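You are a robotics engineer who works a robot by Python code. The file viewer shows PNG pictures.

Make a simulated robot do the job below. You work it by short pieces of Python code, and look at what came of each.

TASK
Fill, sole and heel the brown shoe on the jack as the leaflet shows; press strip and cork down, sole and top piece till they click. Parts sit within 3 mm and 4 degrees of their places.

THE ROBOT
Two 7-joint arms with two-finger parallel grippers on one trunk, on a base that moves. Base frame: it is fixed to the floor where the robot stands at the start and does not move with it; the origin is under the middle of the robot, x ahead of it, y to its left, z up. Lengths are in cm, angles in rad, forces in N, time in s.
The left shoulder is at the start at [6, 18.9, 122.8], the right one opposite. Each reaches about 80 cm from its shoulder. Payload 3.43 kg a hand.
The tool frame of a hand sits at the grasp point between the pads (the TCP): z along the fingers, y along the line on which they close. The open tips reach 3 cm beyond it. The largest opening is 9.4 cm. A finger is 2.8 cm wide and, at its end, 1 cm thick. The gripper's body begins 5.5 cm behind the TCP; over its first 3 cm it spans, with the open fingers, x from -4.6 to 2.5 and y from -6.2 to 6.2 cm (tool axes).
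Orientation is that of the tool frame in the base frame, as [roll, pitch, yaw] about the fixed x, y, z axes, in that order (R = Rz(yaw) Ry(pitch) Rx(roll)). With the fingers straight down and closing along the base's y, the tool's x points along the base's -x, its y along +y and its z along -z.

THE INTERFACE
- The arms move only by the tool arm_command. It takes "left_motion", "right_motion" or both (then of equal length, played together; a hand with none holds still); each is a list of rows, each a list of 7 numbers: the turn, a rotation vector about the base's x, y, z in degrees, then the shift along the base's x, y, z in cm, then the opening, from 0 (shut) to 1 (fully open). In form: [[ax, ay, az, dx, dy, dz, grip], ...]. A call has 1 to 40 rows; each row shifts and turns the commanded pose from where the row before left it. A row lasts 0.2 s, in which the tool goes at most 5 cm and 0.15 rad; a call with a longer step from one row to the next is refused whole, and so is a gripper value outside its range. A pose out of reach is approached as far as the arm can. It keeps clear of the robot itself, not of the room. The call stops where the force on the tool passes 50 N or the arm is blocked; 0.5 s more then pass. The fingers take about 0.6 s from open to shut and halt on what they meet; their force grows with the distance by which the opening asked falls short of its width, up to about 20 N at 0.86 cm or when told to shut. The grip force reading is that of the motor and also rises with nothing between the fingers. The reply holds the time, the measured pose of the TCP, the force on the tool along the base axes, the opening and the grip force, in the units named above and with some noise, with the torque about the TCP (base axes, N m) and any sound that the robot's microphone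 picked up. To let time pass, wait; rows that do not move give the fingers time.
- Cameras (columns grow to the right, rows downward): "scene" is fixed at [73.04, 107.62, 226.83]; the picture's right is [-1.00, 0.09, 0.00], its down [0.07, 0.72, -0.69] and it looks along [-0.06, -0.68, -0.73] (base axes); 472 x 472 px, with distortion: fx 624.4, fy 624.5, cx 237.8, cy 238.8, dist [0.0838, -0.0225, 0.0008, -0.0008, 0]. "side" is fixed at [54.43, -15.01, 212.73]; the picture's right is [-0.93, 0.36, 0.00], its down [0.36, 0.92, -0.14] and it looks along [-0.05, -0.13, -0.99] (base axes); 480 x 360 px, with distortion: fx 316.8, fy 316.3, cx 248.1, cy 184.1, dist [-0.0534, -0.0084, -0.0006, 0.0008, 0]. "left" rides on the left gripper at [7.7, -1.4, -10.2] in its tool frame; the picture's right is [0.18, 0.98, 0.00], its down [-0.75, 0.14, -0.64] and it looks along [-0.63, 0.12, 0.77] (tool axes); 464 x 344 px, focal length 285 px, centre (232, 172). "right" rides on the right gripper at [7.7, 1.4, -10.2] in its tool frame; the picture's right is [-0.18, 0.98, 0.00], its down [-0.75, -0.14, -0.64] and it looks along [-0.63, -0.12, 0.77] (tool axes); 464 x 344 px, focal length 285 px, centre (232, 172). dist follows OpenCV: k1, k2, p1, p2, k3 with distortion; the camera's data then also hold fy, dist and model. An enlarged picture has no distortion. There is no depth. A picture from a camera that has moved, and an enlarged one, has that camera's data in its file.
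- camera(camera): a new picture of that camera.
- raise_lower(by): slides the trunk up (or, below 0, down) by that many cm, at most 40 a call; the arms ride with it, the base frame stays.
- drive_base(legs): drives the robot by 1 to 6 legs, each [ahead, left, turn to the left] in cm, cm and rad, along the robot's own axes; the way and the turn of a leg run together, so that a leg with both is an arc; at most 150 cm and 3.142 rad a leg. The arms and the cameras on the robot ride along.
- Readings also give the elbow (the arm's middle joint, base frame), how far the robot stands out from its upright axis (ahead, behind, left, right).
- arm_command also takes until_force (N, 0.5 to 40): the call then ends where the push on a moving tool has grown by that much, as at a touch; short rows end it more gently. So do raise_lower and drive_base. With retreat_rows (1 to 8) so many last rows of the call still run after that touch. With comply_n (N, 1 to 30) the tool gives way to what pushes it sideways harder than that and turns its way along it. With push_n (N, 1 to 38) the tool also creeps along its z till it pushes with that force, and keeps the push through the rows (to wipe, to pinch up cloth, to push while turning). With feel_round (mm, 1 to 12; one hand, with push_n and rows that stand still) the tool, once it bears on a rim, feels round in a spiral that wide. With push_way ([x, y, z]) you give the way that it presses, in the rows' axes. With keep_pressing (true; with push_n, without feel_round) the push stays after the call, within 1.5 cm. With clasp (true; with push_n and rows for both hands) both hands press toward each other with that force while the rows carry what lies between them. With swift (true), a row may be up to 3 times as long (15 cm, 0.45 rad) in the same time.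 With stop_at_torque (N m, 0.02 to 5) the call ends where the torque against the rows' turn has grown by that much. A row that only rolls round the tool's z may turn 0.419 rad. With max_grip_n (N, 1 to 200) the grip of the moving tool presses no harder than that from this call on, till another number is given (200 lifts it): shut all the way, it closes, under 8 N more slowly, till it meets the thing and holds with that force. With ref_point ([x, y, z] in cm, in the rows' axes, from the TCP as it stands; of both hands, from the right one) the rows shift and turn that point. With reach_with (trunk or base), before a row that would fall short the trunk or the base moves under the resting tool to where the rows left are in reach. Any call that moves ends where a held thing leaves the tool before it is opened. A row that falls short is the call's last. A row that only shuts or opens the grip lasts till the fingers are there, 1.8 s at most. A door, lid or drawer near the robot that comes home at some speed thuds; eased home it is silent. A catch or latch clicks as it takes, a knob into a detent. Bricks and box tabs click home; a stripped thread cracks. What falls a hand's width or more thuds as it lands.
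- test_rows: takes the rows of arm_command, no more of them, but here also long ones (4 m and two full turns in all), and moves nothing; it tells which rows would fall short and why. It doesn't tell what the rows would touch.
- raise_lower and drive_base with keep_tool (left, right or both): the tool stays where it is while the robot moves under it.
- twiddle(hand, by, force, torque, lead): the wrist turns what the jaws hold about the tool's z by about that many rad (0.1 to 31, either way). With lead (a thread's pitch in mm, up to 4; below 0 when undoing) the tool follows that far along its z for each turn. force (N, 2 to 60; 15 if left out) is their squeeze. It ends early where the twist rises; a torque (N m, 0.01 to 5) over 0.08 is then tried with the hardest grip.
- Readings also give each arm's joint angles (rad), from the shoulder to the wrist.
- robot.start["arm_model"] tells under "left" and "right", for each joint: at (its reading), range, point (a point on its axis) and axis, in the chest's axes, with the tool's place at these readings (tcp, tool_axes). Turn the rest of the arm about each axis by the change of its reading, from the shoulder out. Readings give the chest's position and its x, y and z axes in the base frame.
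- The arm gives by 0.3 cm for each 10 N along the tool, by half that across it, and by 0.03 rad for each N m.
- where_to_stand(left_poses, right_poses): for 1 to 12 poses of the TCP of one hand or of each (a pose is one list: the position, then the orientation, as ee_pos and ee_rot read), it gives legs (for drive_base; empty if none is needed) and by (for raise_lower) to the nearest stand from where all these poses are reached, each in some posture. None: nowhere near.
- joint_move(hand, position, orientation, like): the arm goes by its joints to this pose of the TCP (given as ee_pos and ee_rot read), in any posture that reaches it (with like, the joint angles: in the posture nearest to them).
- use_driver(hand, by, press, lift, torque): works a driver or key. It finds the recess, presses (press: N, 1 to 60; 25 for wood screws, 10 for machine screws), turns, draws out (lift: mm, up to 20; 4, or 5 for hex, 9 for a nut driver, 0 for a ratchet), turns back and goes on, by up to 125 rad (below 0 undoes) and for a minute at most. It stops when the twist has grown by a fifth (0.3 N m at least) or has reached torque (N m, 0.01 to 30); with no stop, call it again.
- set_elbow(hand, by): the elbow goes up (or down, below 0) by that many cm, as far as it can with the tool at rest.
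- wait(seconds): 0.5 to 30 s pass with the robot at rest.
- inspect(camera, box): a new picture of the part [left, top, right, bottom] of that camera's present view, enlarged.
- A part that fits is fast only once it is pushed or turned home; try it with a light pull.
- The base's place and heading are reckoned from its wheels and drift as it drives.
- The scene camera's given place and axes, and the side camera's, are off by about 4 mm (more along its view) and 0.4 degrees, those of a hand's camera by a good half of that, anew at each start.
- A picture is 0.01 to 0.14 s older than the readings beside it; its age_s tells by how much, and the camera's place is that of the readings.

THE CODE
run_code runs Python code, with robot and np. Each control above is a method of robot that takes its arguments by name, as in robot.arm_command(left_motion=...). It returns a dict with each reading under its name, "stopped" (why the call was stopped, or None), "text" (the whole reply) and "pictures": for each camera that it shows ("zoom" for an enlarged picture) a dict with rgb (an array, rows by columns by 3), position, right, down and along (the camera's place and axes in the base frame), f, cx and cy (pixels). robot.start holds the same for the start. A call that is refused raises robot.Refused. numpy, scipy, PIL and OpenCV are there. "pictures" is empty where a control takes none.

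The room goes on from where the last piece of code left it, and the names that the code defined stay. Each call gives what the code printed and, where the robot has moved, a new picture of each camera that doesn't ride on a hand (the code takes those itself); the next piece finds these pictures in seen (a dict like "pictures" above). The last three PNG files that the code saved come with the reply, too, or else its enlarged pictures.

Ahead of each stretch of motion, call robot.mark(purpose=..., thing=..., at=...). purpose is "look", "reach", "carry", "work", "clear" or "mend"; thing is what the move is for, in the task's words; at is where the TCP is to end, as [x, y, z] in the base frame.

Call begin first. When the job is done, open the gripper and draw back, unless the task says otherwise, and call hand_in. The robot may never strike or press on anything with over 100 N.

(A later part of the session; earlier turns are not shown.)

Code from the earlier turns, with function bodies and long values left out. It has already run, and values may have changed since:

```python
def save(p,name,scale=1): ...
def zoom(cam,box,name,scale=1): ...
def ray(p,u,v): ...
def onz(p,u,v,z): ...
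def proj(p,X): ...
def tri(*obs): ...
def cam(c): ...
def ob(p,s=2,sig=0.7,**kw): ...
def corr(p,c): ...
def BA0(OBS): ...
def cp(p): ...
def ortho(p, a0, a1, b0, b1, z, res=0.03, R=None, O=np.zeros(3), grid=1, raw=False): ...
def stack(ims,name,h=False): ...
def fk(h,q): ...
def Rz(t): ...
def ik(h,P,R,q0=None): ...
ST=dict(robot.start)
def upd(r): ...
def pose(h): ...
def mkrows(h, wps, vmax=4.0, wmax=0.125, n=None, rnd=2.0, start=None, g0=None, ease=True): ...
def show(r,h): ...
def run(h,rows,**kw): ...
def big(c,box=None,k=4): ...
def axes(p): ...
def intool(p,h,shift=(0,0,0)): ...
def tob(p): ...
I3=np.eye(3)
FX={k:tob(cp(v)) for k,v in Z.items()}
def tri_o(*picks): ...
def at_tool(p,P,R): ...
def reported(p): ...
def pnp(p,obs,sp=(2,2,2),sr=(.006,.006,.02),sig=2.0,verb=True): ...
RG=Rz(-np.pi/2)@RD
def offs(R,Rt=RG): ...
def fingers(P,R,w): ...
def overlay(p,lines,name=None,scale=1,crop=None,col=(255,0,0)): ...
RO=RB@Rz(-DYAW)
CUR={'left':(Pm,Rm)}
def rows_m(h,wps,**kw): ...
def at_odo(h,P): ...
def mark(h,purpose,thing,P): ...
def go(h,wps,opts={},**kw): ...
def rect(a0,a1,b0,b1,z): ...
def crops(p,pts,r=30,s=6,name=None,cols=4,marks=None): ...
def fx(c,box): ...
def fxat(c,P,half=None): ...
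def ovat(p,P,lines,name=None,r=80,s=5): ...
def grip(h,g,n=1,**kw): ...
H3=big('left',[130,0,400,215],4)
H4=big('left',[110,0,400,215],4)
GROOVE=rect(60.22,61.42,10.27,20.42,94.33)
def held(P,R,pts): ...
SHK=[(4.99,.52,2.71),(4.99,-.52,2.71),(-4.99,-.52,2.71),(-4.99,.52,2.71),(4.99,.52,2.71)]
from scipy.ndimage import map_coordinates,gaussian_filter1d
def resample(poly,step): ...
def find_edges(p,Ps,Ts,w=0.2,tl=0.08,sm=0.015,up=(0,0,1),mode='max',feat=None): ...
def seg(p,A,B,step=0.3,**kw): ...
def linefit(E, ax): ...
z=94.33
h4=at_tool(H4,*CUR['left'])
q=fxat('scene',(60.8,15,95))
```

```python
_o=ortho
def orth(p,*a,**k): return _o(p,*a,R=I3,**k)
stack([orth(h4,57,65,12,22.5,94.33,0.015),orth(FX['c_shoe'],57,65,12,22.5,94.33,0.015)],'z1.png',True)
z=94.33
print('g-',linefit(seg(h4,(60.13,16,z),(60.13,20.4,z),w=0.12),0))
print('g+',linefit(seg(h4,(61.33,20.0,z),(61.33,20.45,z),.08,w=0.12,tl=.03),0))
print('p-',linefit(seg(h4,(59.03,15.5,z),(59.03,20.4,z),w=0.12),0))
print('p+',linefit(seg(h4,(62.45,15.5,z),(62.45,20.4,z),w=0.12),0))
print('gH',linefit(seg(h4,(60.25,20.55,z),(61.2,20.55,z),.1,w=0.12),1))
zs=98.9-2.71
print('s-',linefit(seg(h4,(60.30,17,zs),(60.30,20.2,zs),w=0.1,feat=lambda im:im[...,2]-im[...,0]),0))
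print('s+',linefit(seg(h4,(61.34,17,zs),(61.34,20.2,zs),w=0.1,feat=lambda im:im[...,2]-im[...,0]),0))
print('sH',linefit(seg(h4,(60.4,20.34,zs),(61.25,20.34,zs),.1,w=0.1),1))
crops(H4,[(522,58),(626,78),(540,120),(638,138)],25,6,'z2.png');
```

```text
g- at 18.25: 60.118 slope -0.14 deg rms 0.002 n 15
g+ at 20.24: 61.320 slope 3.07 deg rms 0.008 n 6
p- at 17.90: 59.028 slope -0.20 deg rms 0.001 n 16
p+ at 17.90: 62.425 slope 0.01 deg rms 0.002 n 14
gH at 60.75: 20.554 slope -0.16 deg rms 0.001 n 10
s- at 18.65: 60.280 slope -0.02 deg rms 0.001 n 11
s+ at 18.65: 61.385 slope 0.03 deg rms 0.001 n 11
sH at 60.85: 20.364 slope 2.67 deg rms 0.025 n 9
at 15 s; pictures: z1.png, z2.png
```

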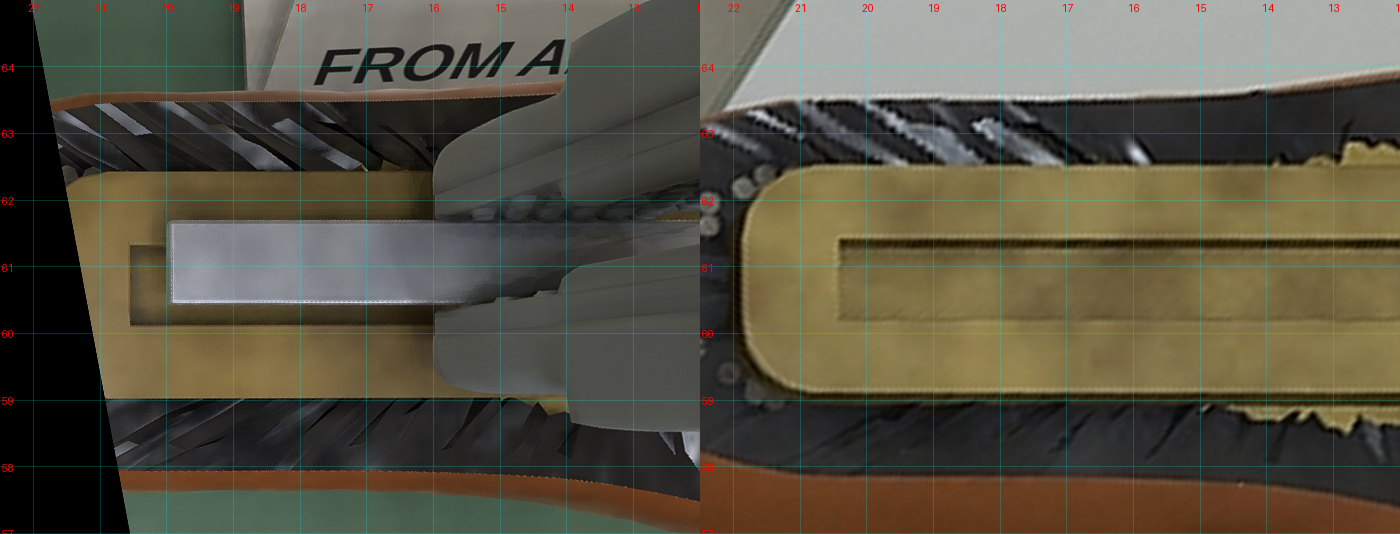

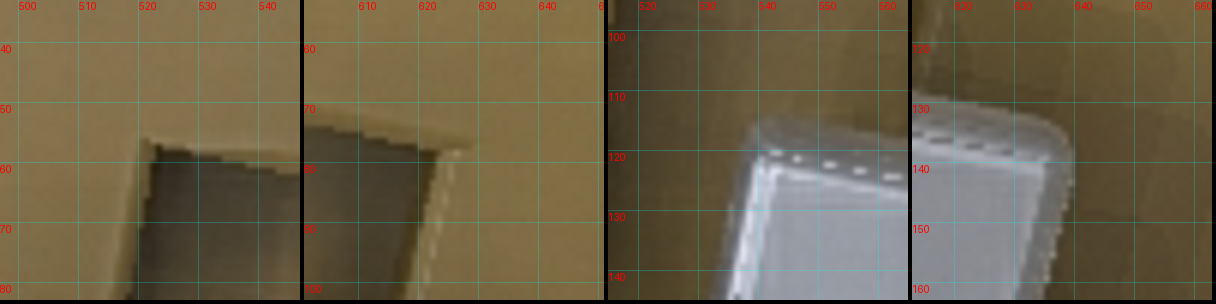

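```python
CUR['left']=(np.array([60.90,15.22,98.92]),Rz(np.radians(-0.15))@RG)
go('left',[((60.80,15.355,97.38),RG,0)],opts=dict(until_force=4),n=4)
H5=big('left',[170,0,330,140],5);h5=at_tool(H5,np.array((60.80,15.355,97.38)),RG)
orth(h5,58,64,14,22,94.33,0.01).save('z1.png')
z=94.33
print('p-',linefit(seg(h5,(59.1,17,z),(59.1,20.4,z),w=0.12),0))
print('p+',linefit(seg(h5,(62.5,17,z),(62.5,20.4,z),w=0.12),0))
zs=97.38-2.71
print('s-',linefit(seg(h5,(60.25,17,zs),(60.25,20.2,zs),w=0.1,feat=lambda im:im[...,2]-im[...,0]),0))
print('s+',linefit(seg(h5,(61.35,17,zs),(61.35,20.2,zs),w=0.1,feat=lambda im:im[...,2]-im[...,0]),0))
q=fxat('scene',(60.8,15,95));ovat(q,(60.8,16.5,95),[],'z2.png',r=100,s=4);
```

```text
t 15.9 stopped None left P [ 54.59 -29.56  97.7 ] bench [60.29 14.8  97.7 ] rot [-3.139, 0.001, 0.818] F [-0.1, -0.2, -0.2] T [-0.01, 0.02, -0.02] w 1.1 gf 4.2
  > left joints allow a turn about the tool's z of: [1.571, -4.363]
  model by readings [60.75 15.42 97.48] aim [60.8  15.36 97.38]
p- at 18.65: 59.058 slope -0.16 deg rms 0.002 n 11
p+ at 18.65: 62.444 slope 0.02 deg rms 0.002 n 10
s- at 18.65: 60.265 slope -0.00 deg rms 0.000 n 11
s+ at 18.65: 61.350 slope -0.11 deg rms 0.005 n 11
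at 16 s; pictures: scene, side, z1.png, z2.png
```

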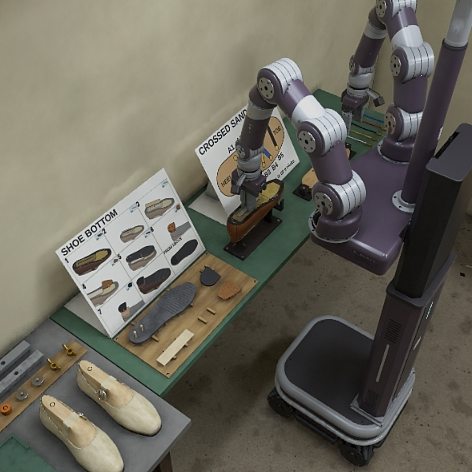

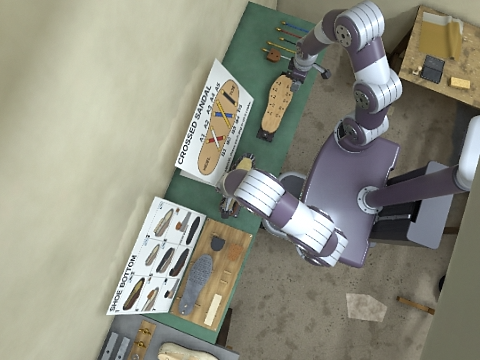

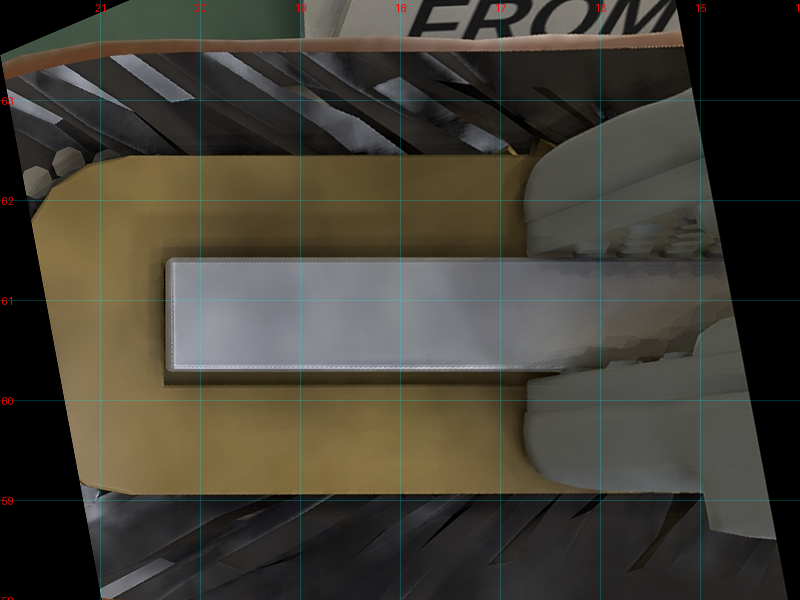

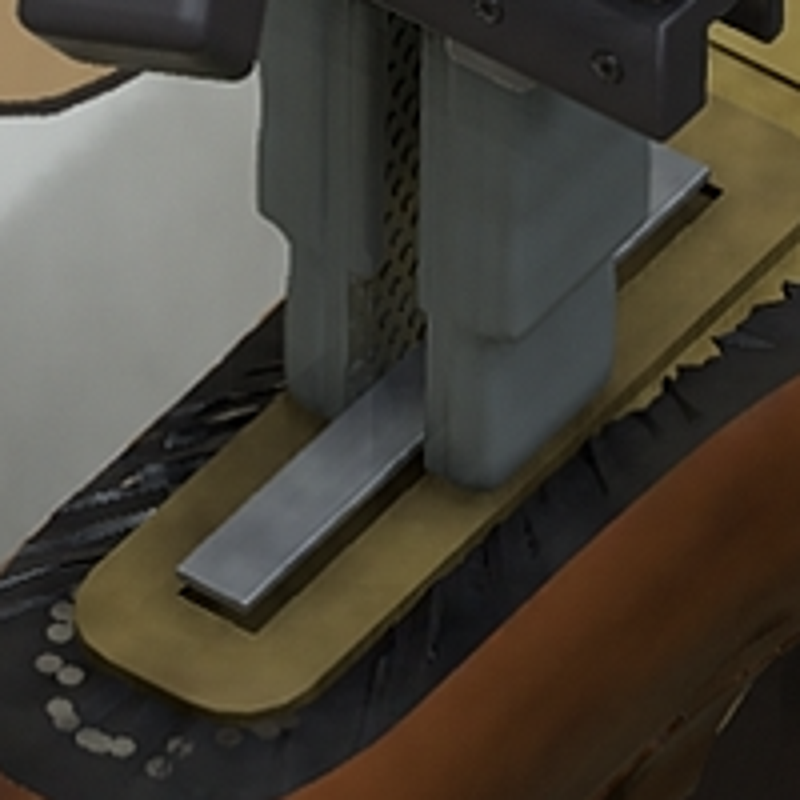

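```python
CUR['left']=(np.array([60.855,15.415,97.44]),RG)
go('left',[((60.80,15.355,97.33),RG,0)],opts=dict(until_force=3),n=2)
def look_sh():
    global H5,h5
    H5=big('left',[170,0,330,140],5);h5=at_tool(H5,np.array((60.80,15.355,97.35)),RG)
    orth(h5,58,64,14,22,94.33,0.01).save('z1.png')
    z=94.33
    print('p-',linefit(seg(h5,(59.1,17,z),(59.1,20.4,z),w=0.12),0))
    print('p+',linefit(seg(h5,(62.5,17,z),(62.5,20.4,z),w=0.12),0))
    q=fxat('scene',(60.8,15,95));ovat(q,(60.8,16.5,95),[],'z2.png',r=100,s=4)
look_sh()
```

```text
t 16.7 stopped stopped in row 1 (left hand): the force on the tool changed by as much as was asked; the commanded pose now lies on the row's line, as far along as the tool got left P [ 54.62 -29.58  97.71] bench [60.33 14.8  97.71] rot [-3.139, 0.001, 0.82] F [0.0, 0.0, -0.8] T [-0.03, -0.02, 0.0] w 1.1 gf 4.5
  > left joints allow a turn about the tool's z of: [1.571, -4.363]
  > stopped in row 1 (left hand): the force on the tool changed by as much as was asked; the commanded pose now lies on the row's line, as far along as the tool got
  model by readings [60.89 15.42 97.45] aim [60.8  15.36 97.33]
p- at 18.65: 59.022 slope -0.13 deg rms 0.001 n 11
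p+ at 18.65: 62.398 slope -0.07 deg rms 0.002 n 10
at 17 s; pictures: scene, side, z1.png, z2.png
```

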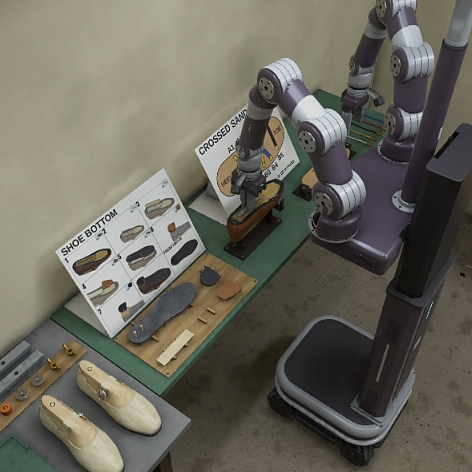

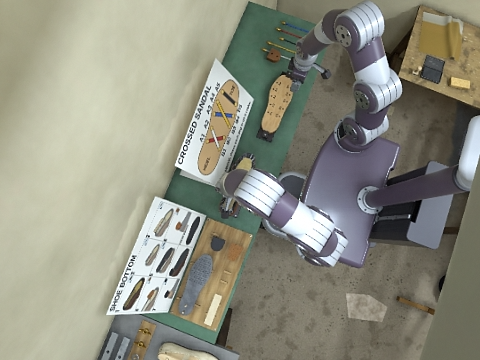

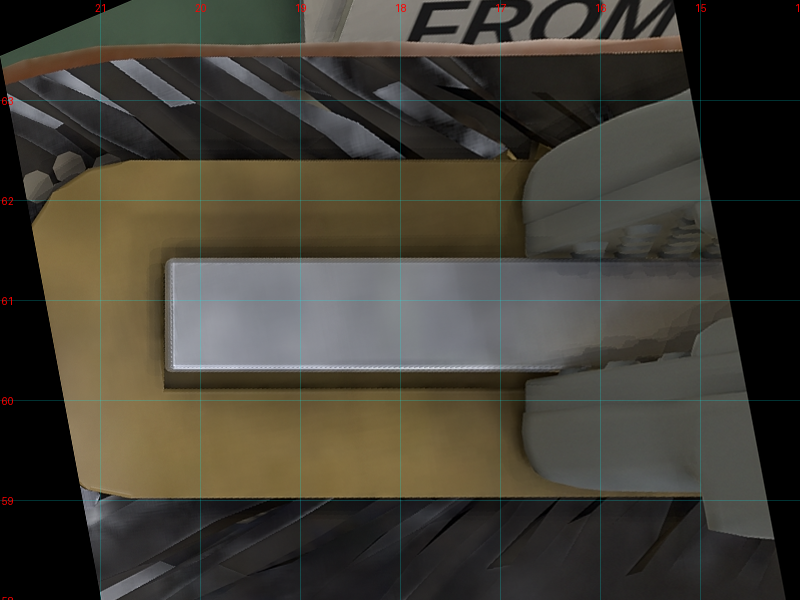

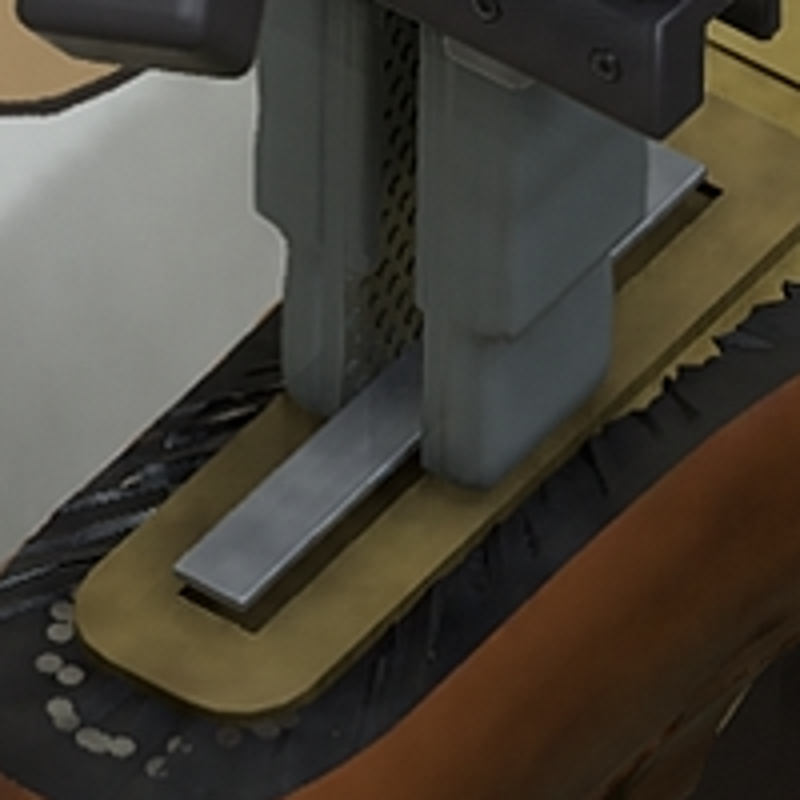

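```python
CUR['left']=(np.array([60.897,15.415,97.42]),RG)
go('left',[((60.80,15.355,97.42),RG,0)],n=2)
look_sh()
```

```text
t 17.4 stopped None left P [ 54.45 -29.68  97.61] bench [60.27 14.61 97.61] rot [-3.14, -0.001, 0.821] F [-0.6, 0.7, 0.4] T [0.02, 0.01, -0.01] w 1.1 gf 4.2
  > left joints allow a turn about the tool's z of: [1.571, -4.363]
  model by readings [60.84 15.23 97.32] aim [60.8  15.36 97.42]
p- at 18.65: 59.164 slope -0.16 deg rms 0.001 n 11
p+ at 18.65: 62.541 slope -0.09 deg rms 0.001 n 10
at 17 s; pictures: scene, side, z1.png, z2.png
```

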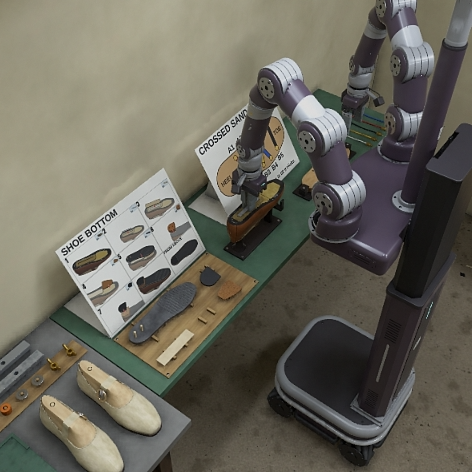

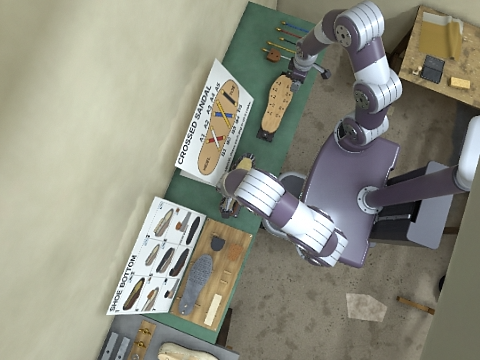

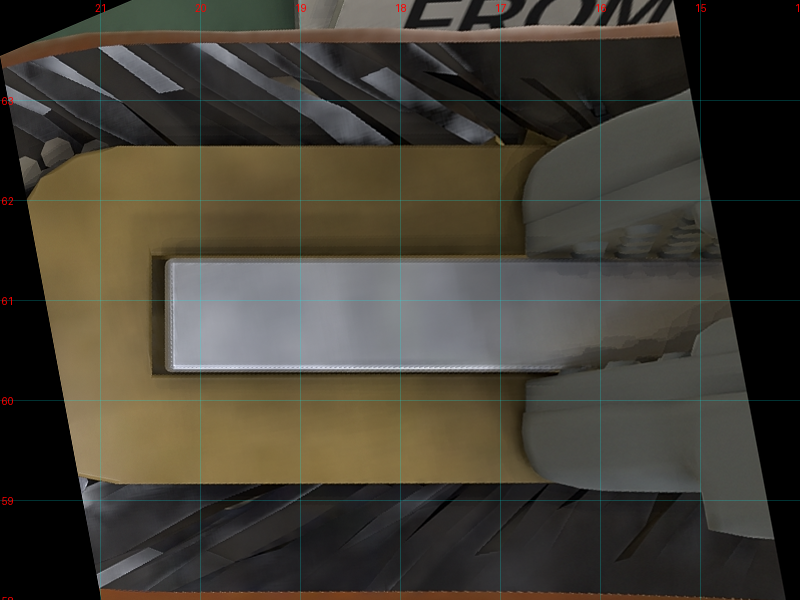

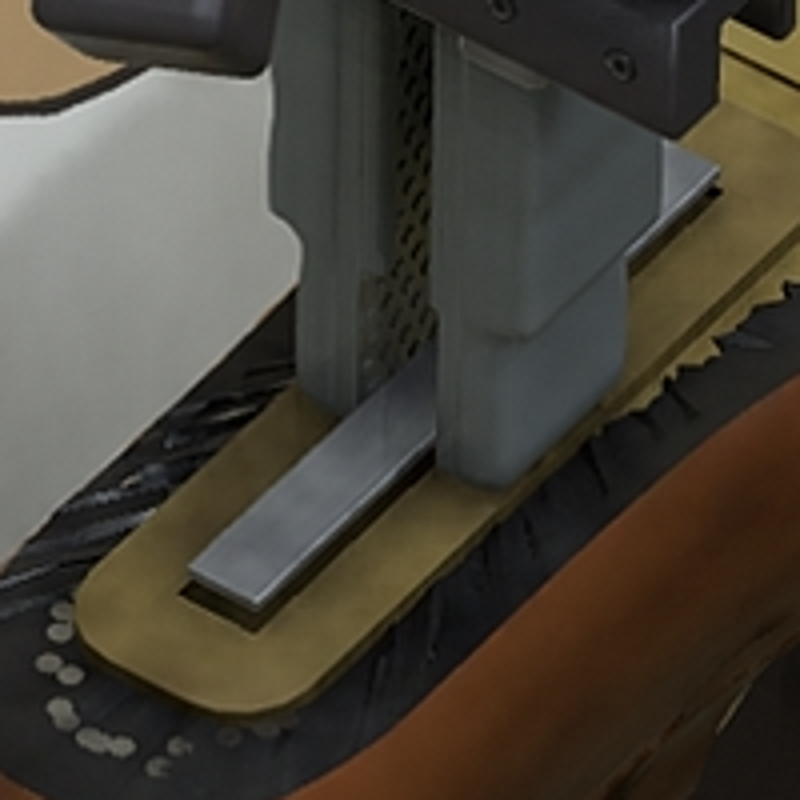

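```python
CUR['left']=(np.array([60.76,15.31,97.42]),RG)
go('left',[((60.80,15.355,97.42),RG,0)],n=1)
look_sh()
```

```text
t 17.8 stopped None left P [ 54.57 -29.55  97.66] bench [60.27 14.79 97.66] rot [-3.138, 0.0, 0.821] F [-0.5, 0.3, 0.2] T [-0.01, -0.02, 0.0] w 1.1 gf 4.1
  > left joints allow a turn about the tool's z of: [1.571, -4.363]
  model by readings [60.76 15.49 97.47] aim [60.8  15.36 97.42]
p- at 18.65: 59.123 slope -0.12 deg rms 0.001 n 11
p+ at 18.65: 62.495 slope -0.02 deg rms 0.002 n 10
at 18 s; pictures: scene, side, z1.png, z2.png
```

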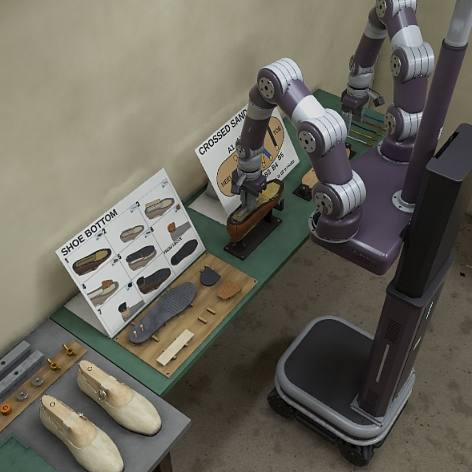

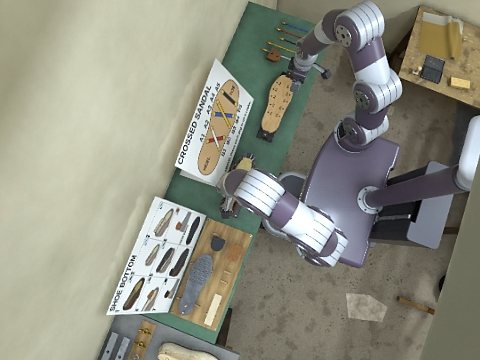

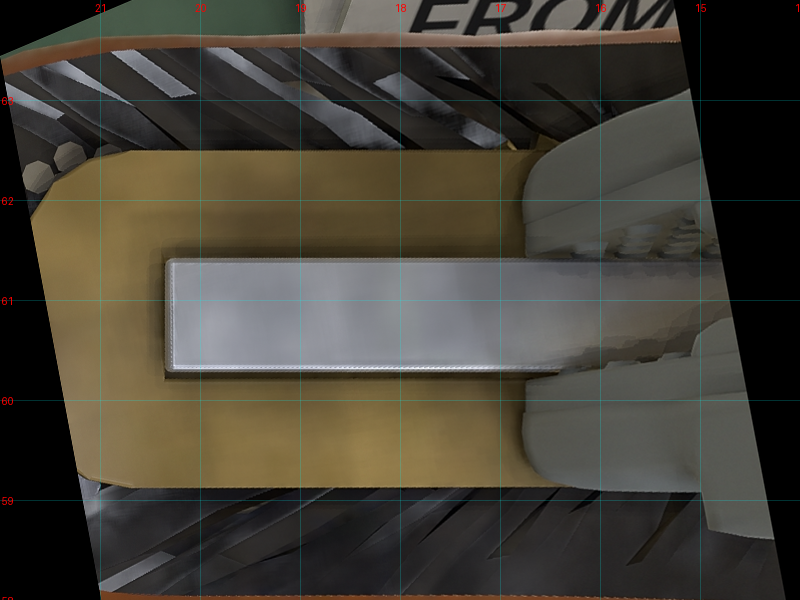

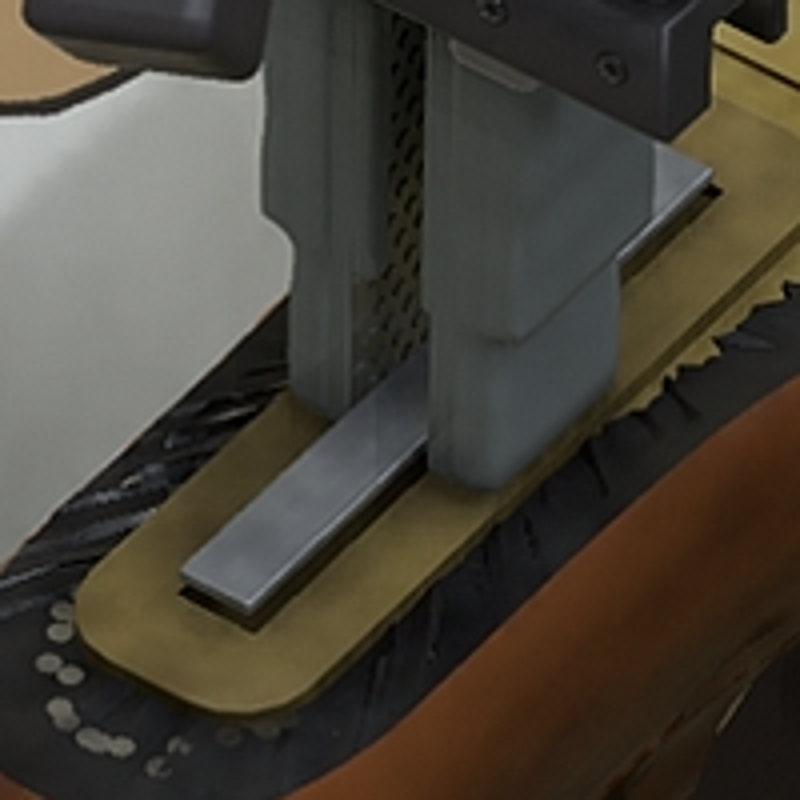

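```python
r=upd(robot.wait(seconds=0.6));show(r,'left')
look_sh()
```

```text
t 18.4 stopped None left P [ 54.59 -29.57  97.62] bench [60.3  14.79 97.62] rot [-3.138, 0.0, 0.819] F [0.7, -0.5, 0.4] T [0.04, 0.04, -0.02] w 1.1 gf 4.0
p- at 18.65: 59.097 slope -0.17 deg rms 0.001 n 11
p+ at 18.65: 62.475 slope -0.02 deg rms 0.002 n 10
at 18 s; pictures: scene, side, z1.png, z2.png
```

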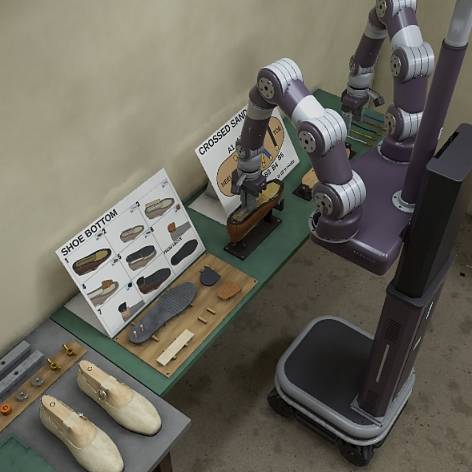

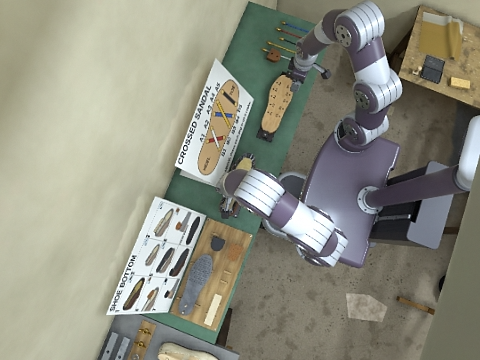

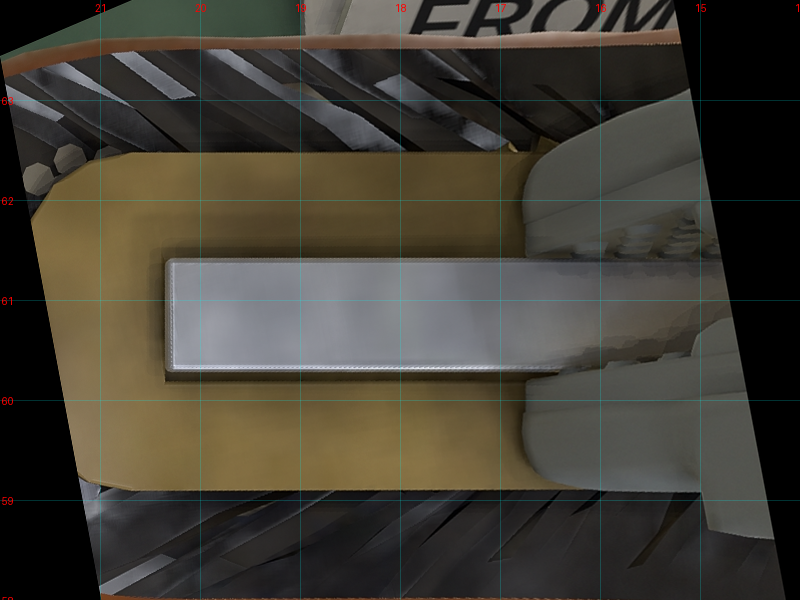

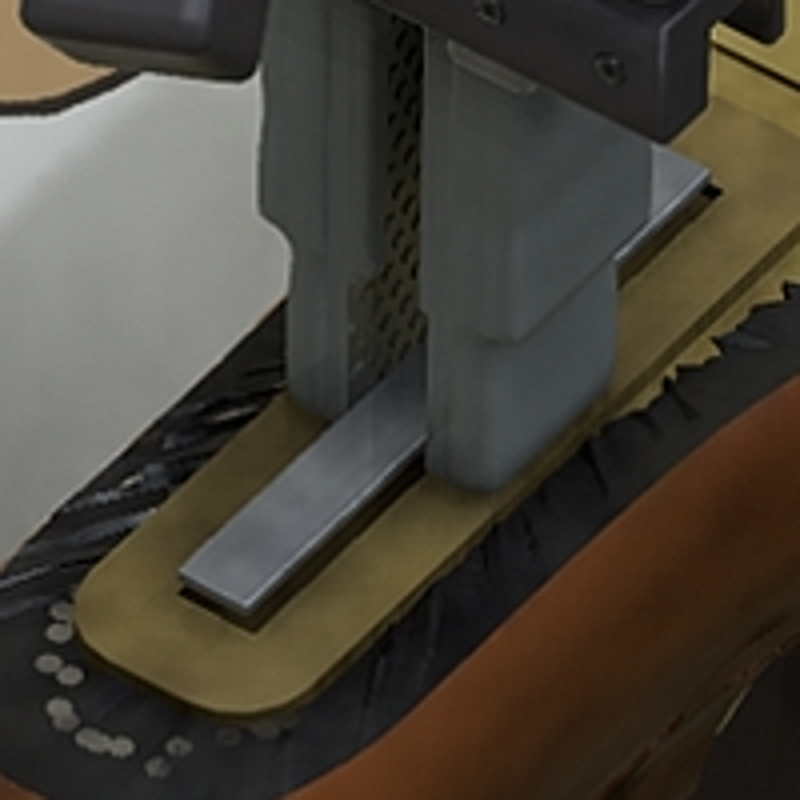

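```python
CUR['left']=(np.array([60.81,15.395,97.42]),RG)
go('left',[((60.80,15.355,97.42),RG,0)],n=1)
look_sh()
```

```text
t 18.9 stopped None left P [ 54.54 -29.58  97.65] bench [60.27 14.75 97.65] rot [-3.138, 0.0, 0.821] F [0.3, 0.7, 0.3] T [0.01, -0.01, 0.0] w 1.1 gf 4.1
  > left joints allow a turn about the tool's z of: [1.571, -4.363]
  model by readings [60.78 15.35 97.45] aim [60.8  15.36 97.42]
p- at 18.65: 59.122 slope -0.13 deg rms 0.001 n 11
p+ at 18.65: 62.499 slope 0.05 deg rms 0.002 n 10
at 19 s; pictures: scene, side, z1.png, z2.png
```

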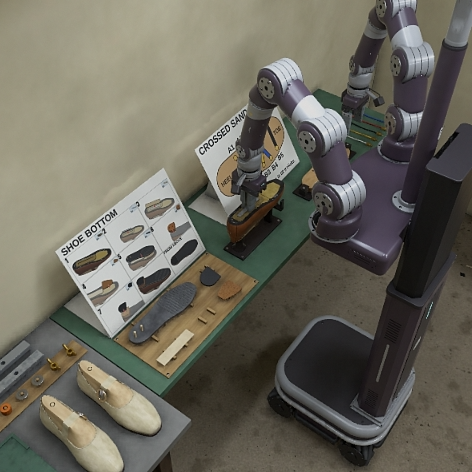

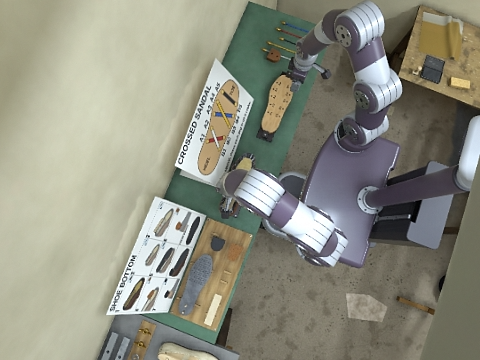

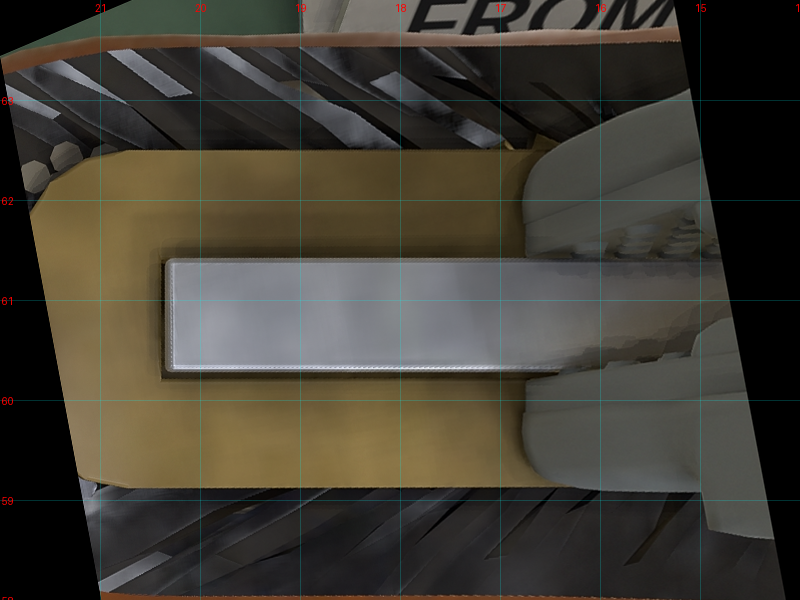

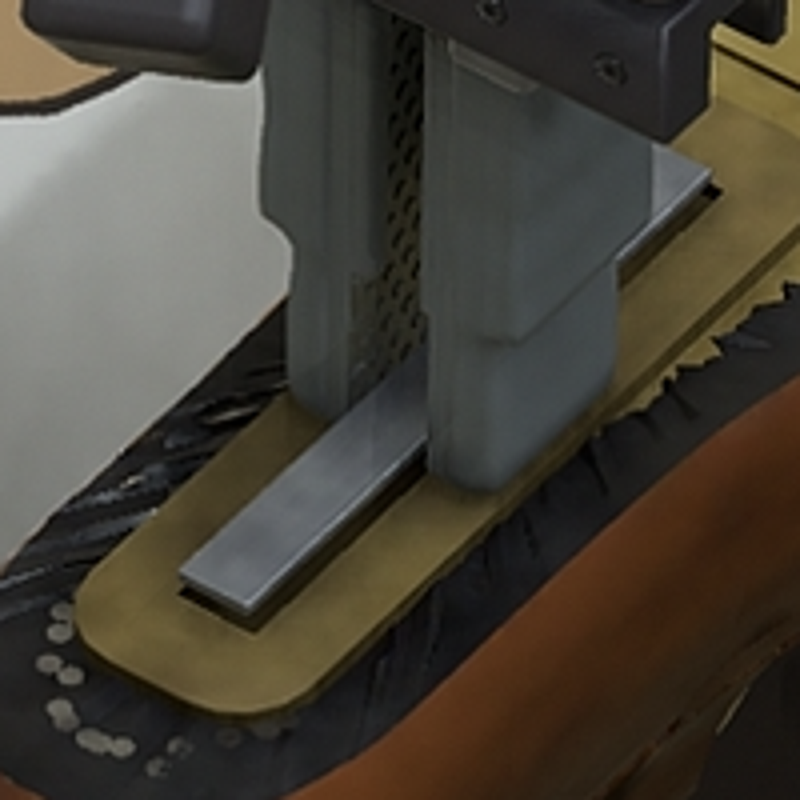

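```python
d=RO@np.array([0,-0.03,0])
run('left',[[0,0,0,*map(float,d),0],[0,0,0,0,0,0,0],[0,0,0,0,0,0,0.2],[0,0,0,0,0,0,0.22]])
look_sh()
```

```text
t 20.4 stopped None left P [ 54.46 -29.53  97.72] bench [60.17 14.73 97.72] rot [-3.141, 0.005, 0.83] F [0.5, 0.3, 1.5] T [-0.01, -0.01, 0.0] w 2.1 gf 0.0
  > left joints allow a turn about the tool's z of: [1.571, -4.363]
p- at 18.65: 59.187 slope 0.43 deg rms 0.001 n 11
p+ at 18.65: 62.568 slope 0.62 deg rms 0.003 n 10
at 20 s; pictures: scene, side, z1.png, z2.png
```

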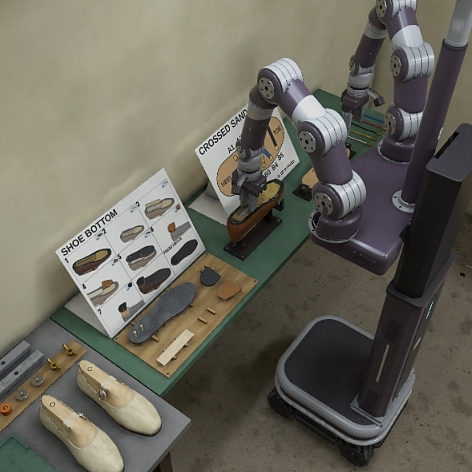

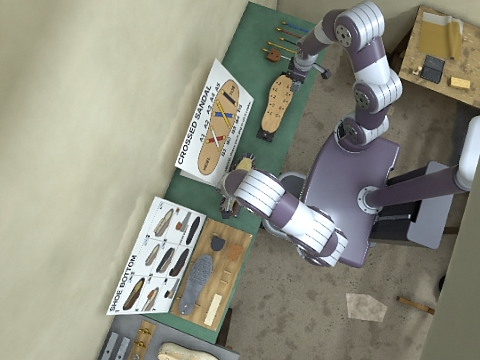

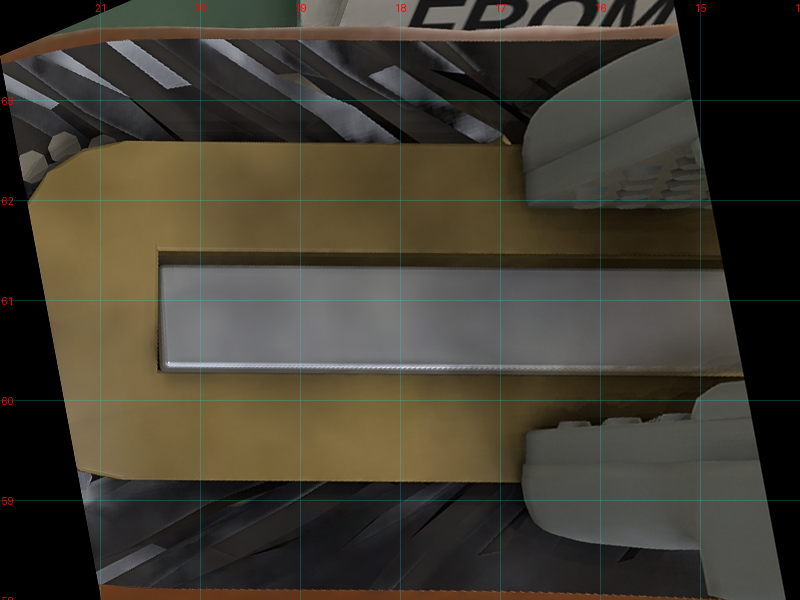

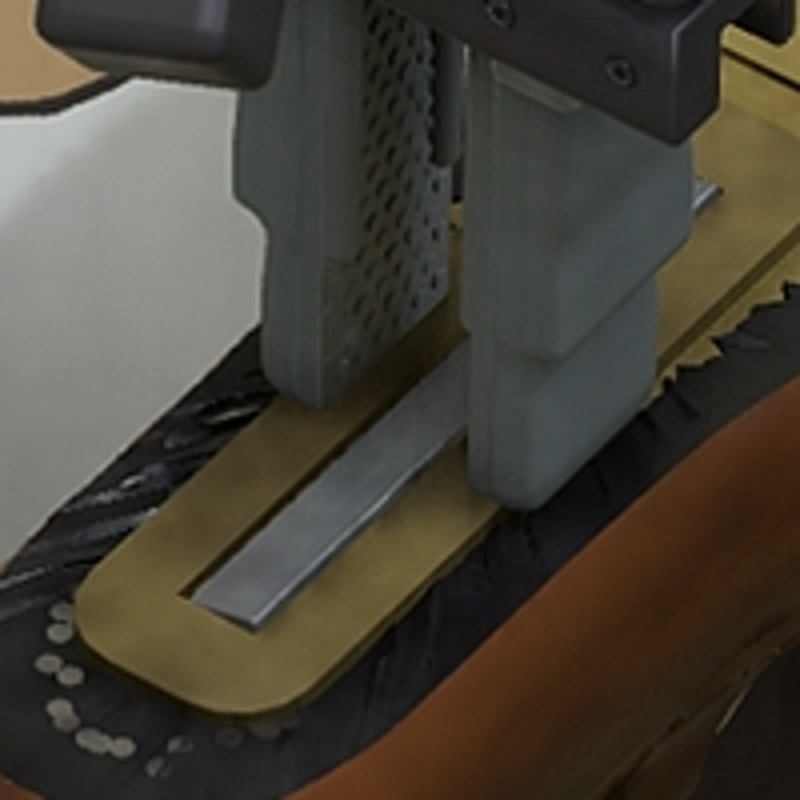

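```python
H6=big('left',[170,0,330,215],6);save(H6,'z1.png')
q=fxat('scene',(60.8,15,95))
a=ovat(q,(60.8,19.6,94.33),[],r=35,s=8);b=ovat(q,(60.8,10.6,94.33),[],r=35,s=8)
stack([a,b],'z2.png',True)
a=ovat(FX['c_shoe'],(60.8,19.6,94.33),[],r=35,s=8);b=ovat(FX['c_shoe'],(60.8,10.6,94.33),[],r=35,s=8)
stack([a,b],'z3.png',True)
```

```text
at 20 s; pictures: z1.png, z2.png, z3.png
```

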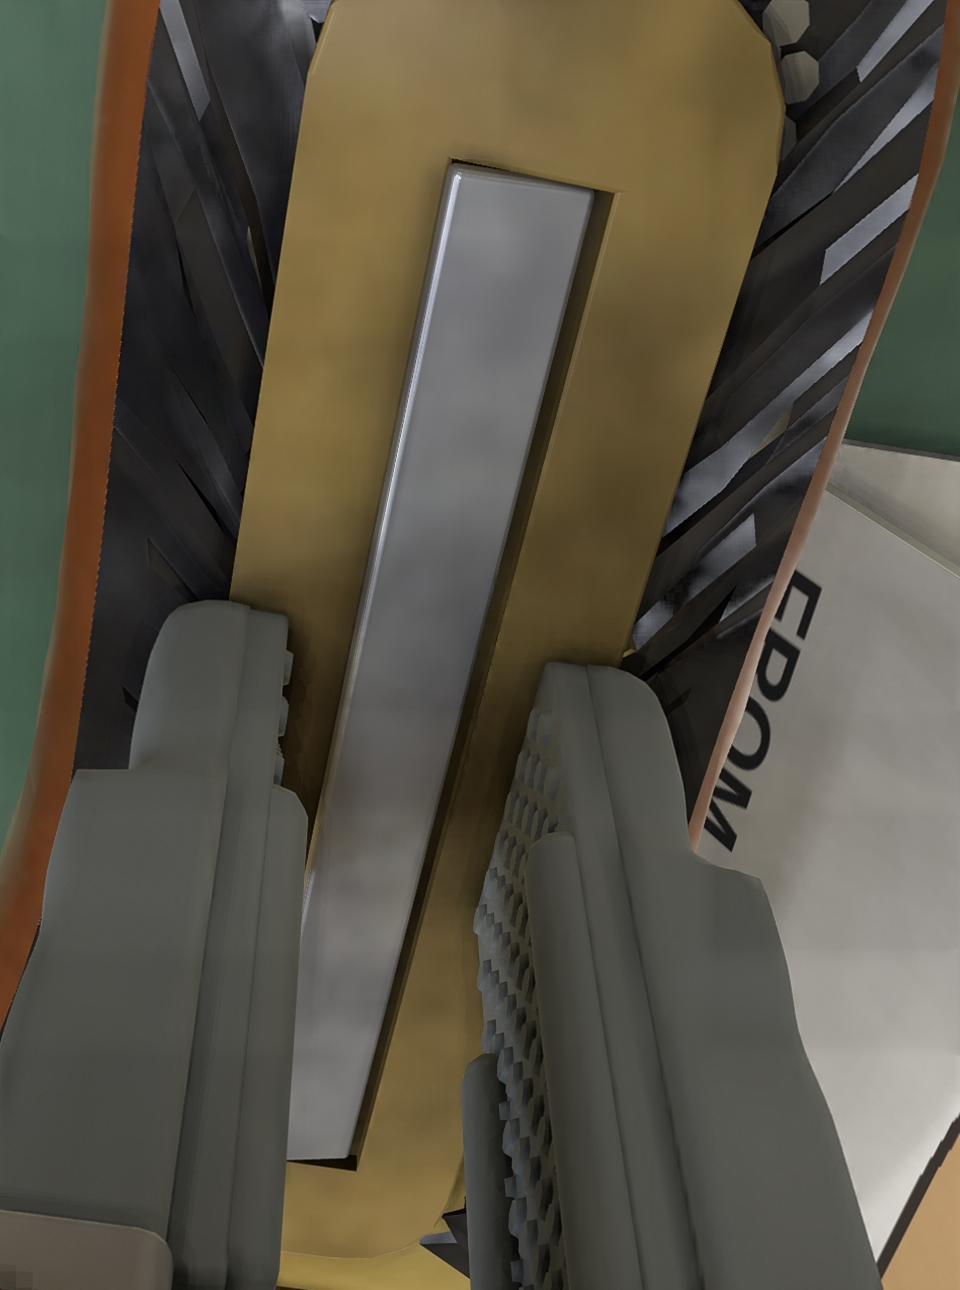

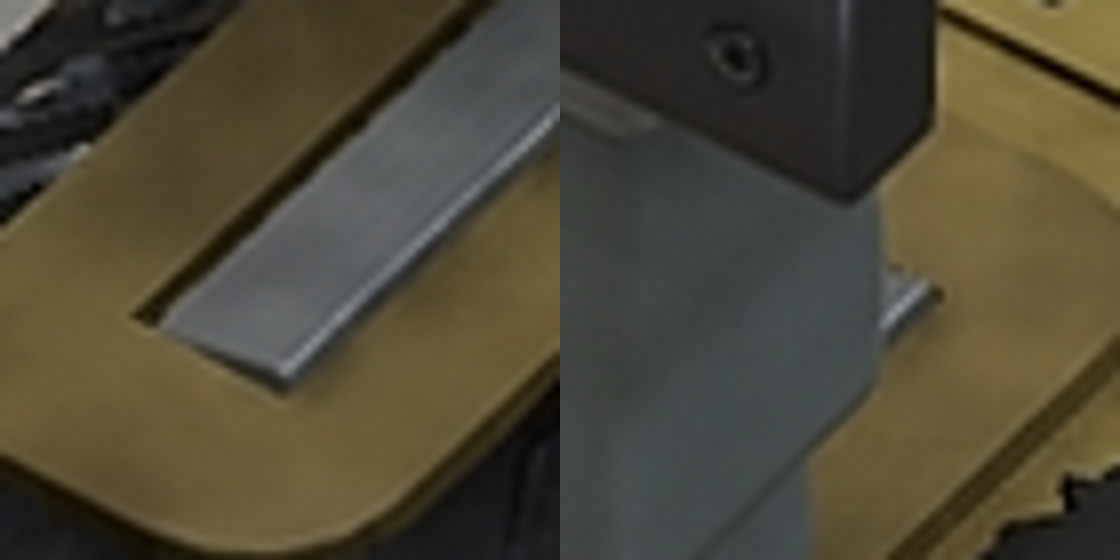

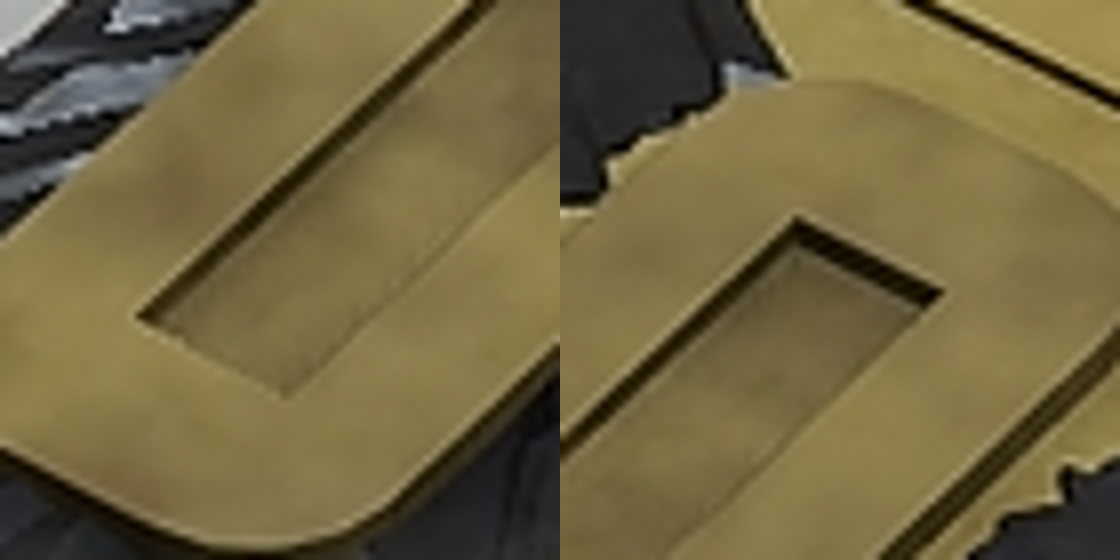

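```python
robot.mark(purpose='mend',thing='steel shank, edge caught on the rim of the groove',at=list(map(float,pose('left')[0])))
run('left',[[0,0,0,0,0,0,g] for g in (0.17,0.13,0.093)],max_grip_n=6)
H6=big('left',[170,0,330,215],5);save(H6,'z1.png')
q=fxat('scene',(60.8,15,95))
a=ovat(q,(60.8,19.6,94.33),[],r=35,s=8);b=ovat(q,(60.8,10.6,94.33),[],r=35,s=8)
stack([a,b],'z2.png',True)
```

```text
t 22.4 stopped None left P [ 54.57 -29.57  97.7 ] bench [60.28 14.78 97.7 ] rot [-3.138, -0.002, 0.83] F [0.8, 0.0, 0.6] T [-0.01, -0.05, -0.02] w 0.8 gf 0.1
  > left joints allow a turn about the tool's z of: [1.571, -4.363]
at 22 s; pictures: scene, side, z1.png, z2.png
```

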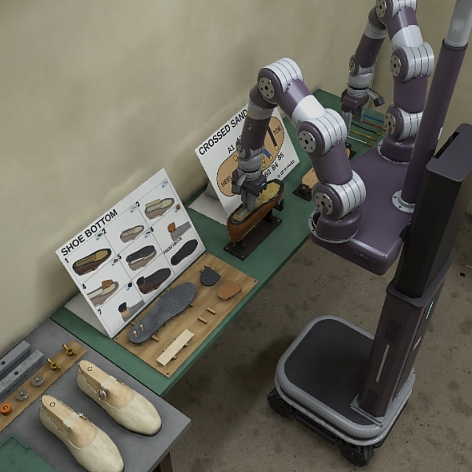

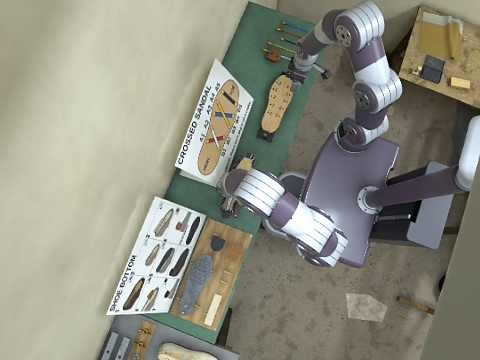

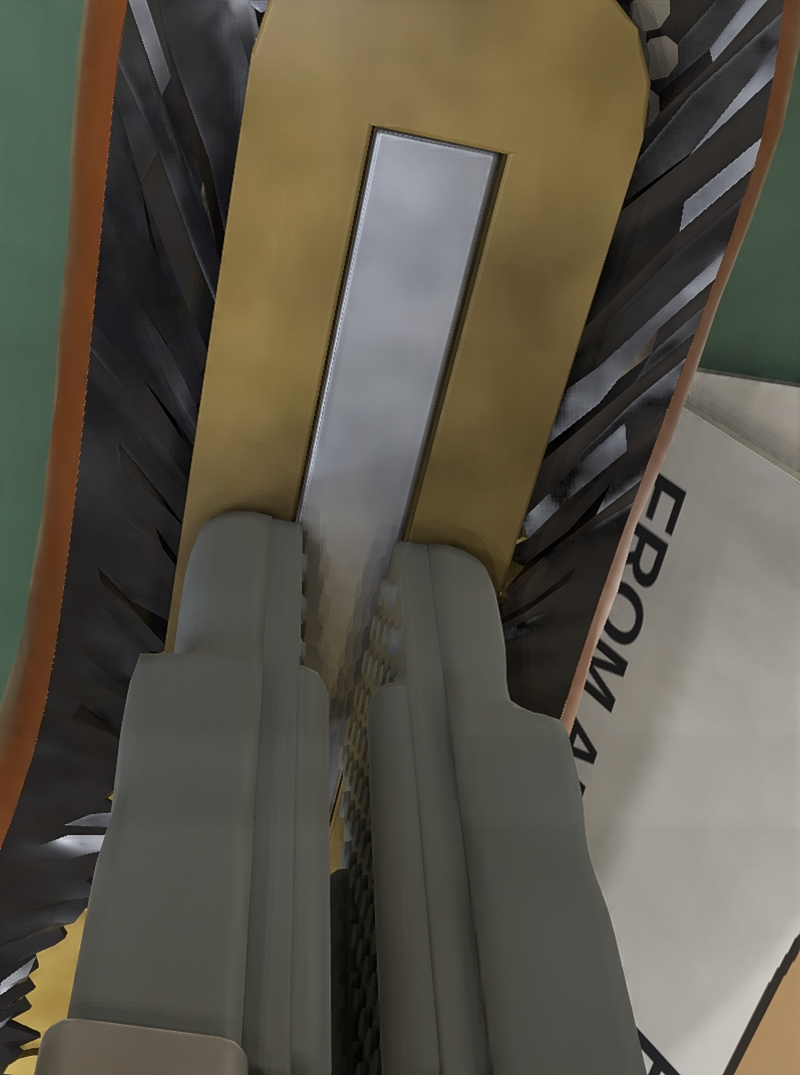

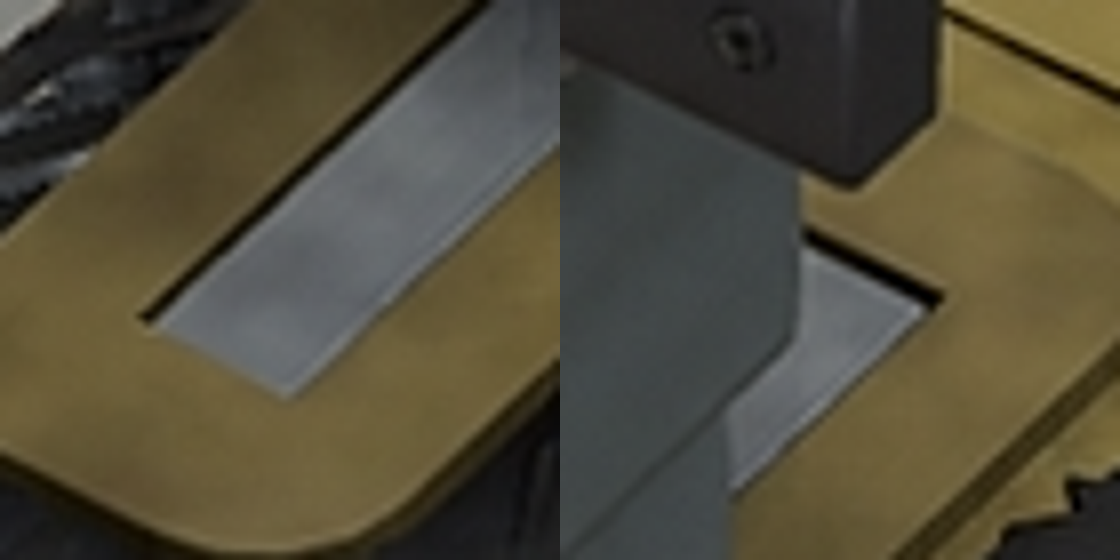

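```python
CUR['left']=(np.array([60.80,15.36,97.42]),RG)
mark('left','reach','strip',(52.08,61.0,84.1))
go('left',[((60.80,15.36,100.0),RG,0.1),((58,27,100),RG,0.3),((52.6,55,92),RG,0.5),((52.08,61.0,88),RG,0.5),((52.08,61.0,85.3),RG,0.5)],vmax=3.8,rnd=2)
H7=big('left',[110,0,400,215],4)
STRIP=rect(50.59,53.57,54.72,67.27,81.40)
overlay(at_tool(H7,*CUR['left']),[STRIP]+fingers(*CUR['left'],ST['left_grip_width']),'z1.png');
q=fxat('scene',(52,61,82));ovat(q,(52,61,82),[STRIP]+fingers(*CUR['left'],ST['left_grip_width']),'z2.png',r=130,s=3);
q2=fxat('side',(60.8,12,94));orth(q2,56,66,-2,25,94.33,0.025).save('z3.png')
```

```text
t 26.9 stopped None left P [79.22  9.85 85.59] bench [52.04 60.53 85.59] rot [3.138, -0.001, 0.823] F [0.0, 0.0, -0.3] T [0.03, -0.02, 0.02] w 4.6 gf 0.1
  > left joints allow a turn about the tool's z of: [0.349, -5.585]
  model by readings [52.11 61.03 85.31] aim [52.08 61.   85.3 ]
at 27 s; pictures: scene, side, z1.png, z2.png, z3.png
```

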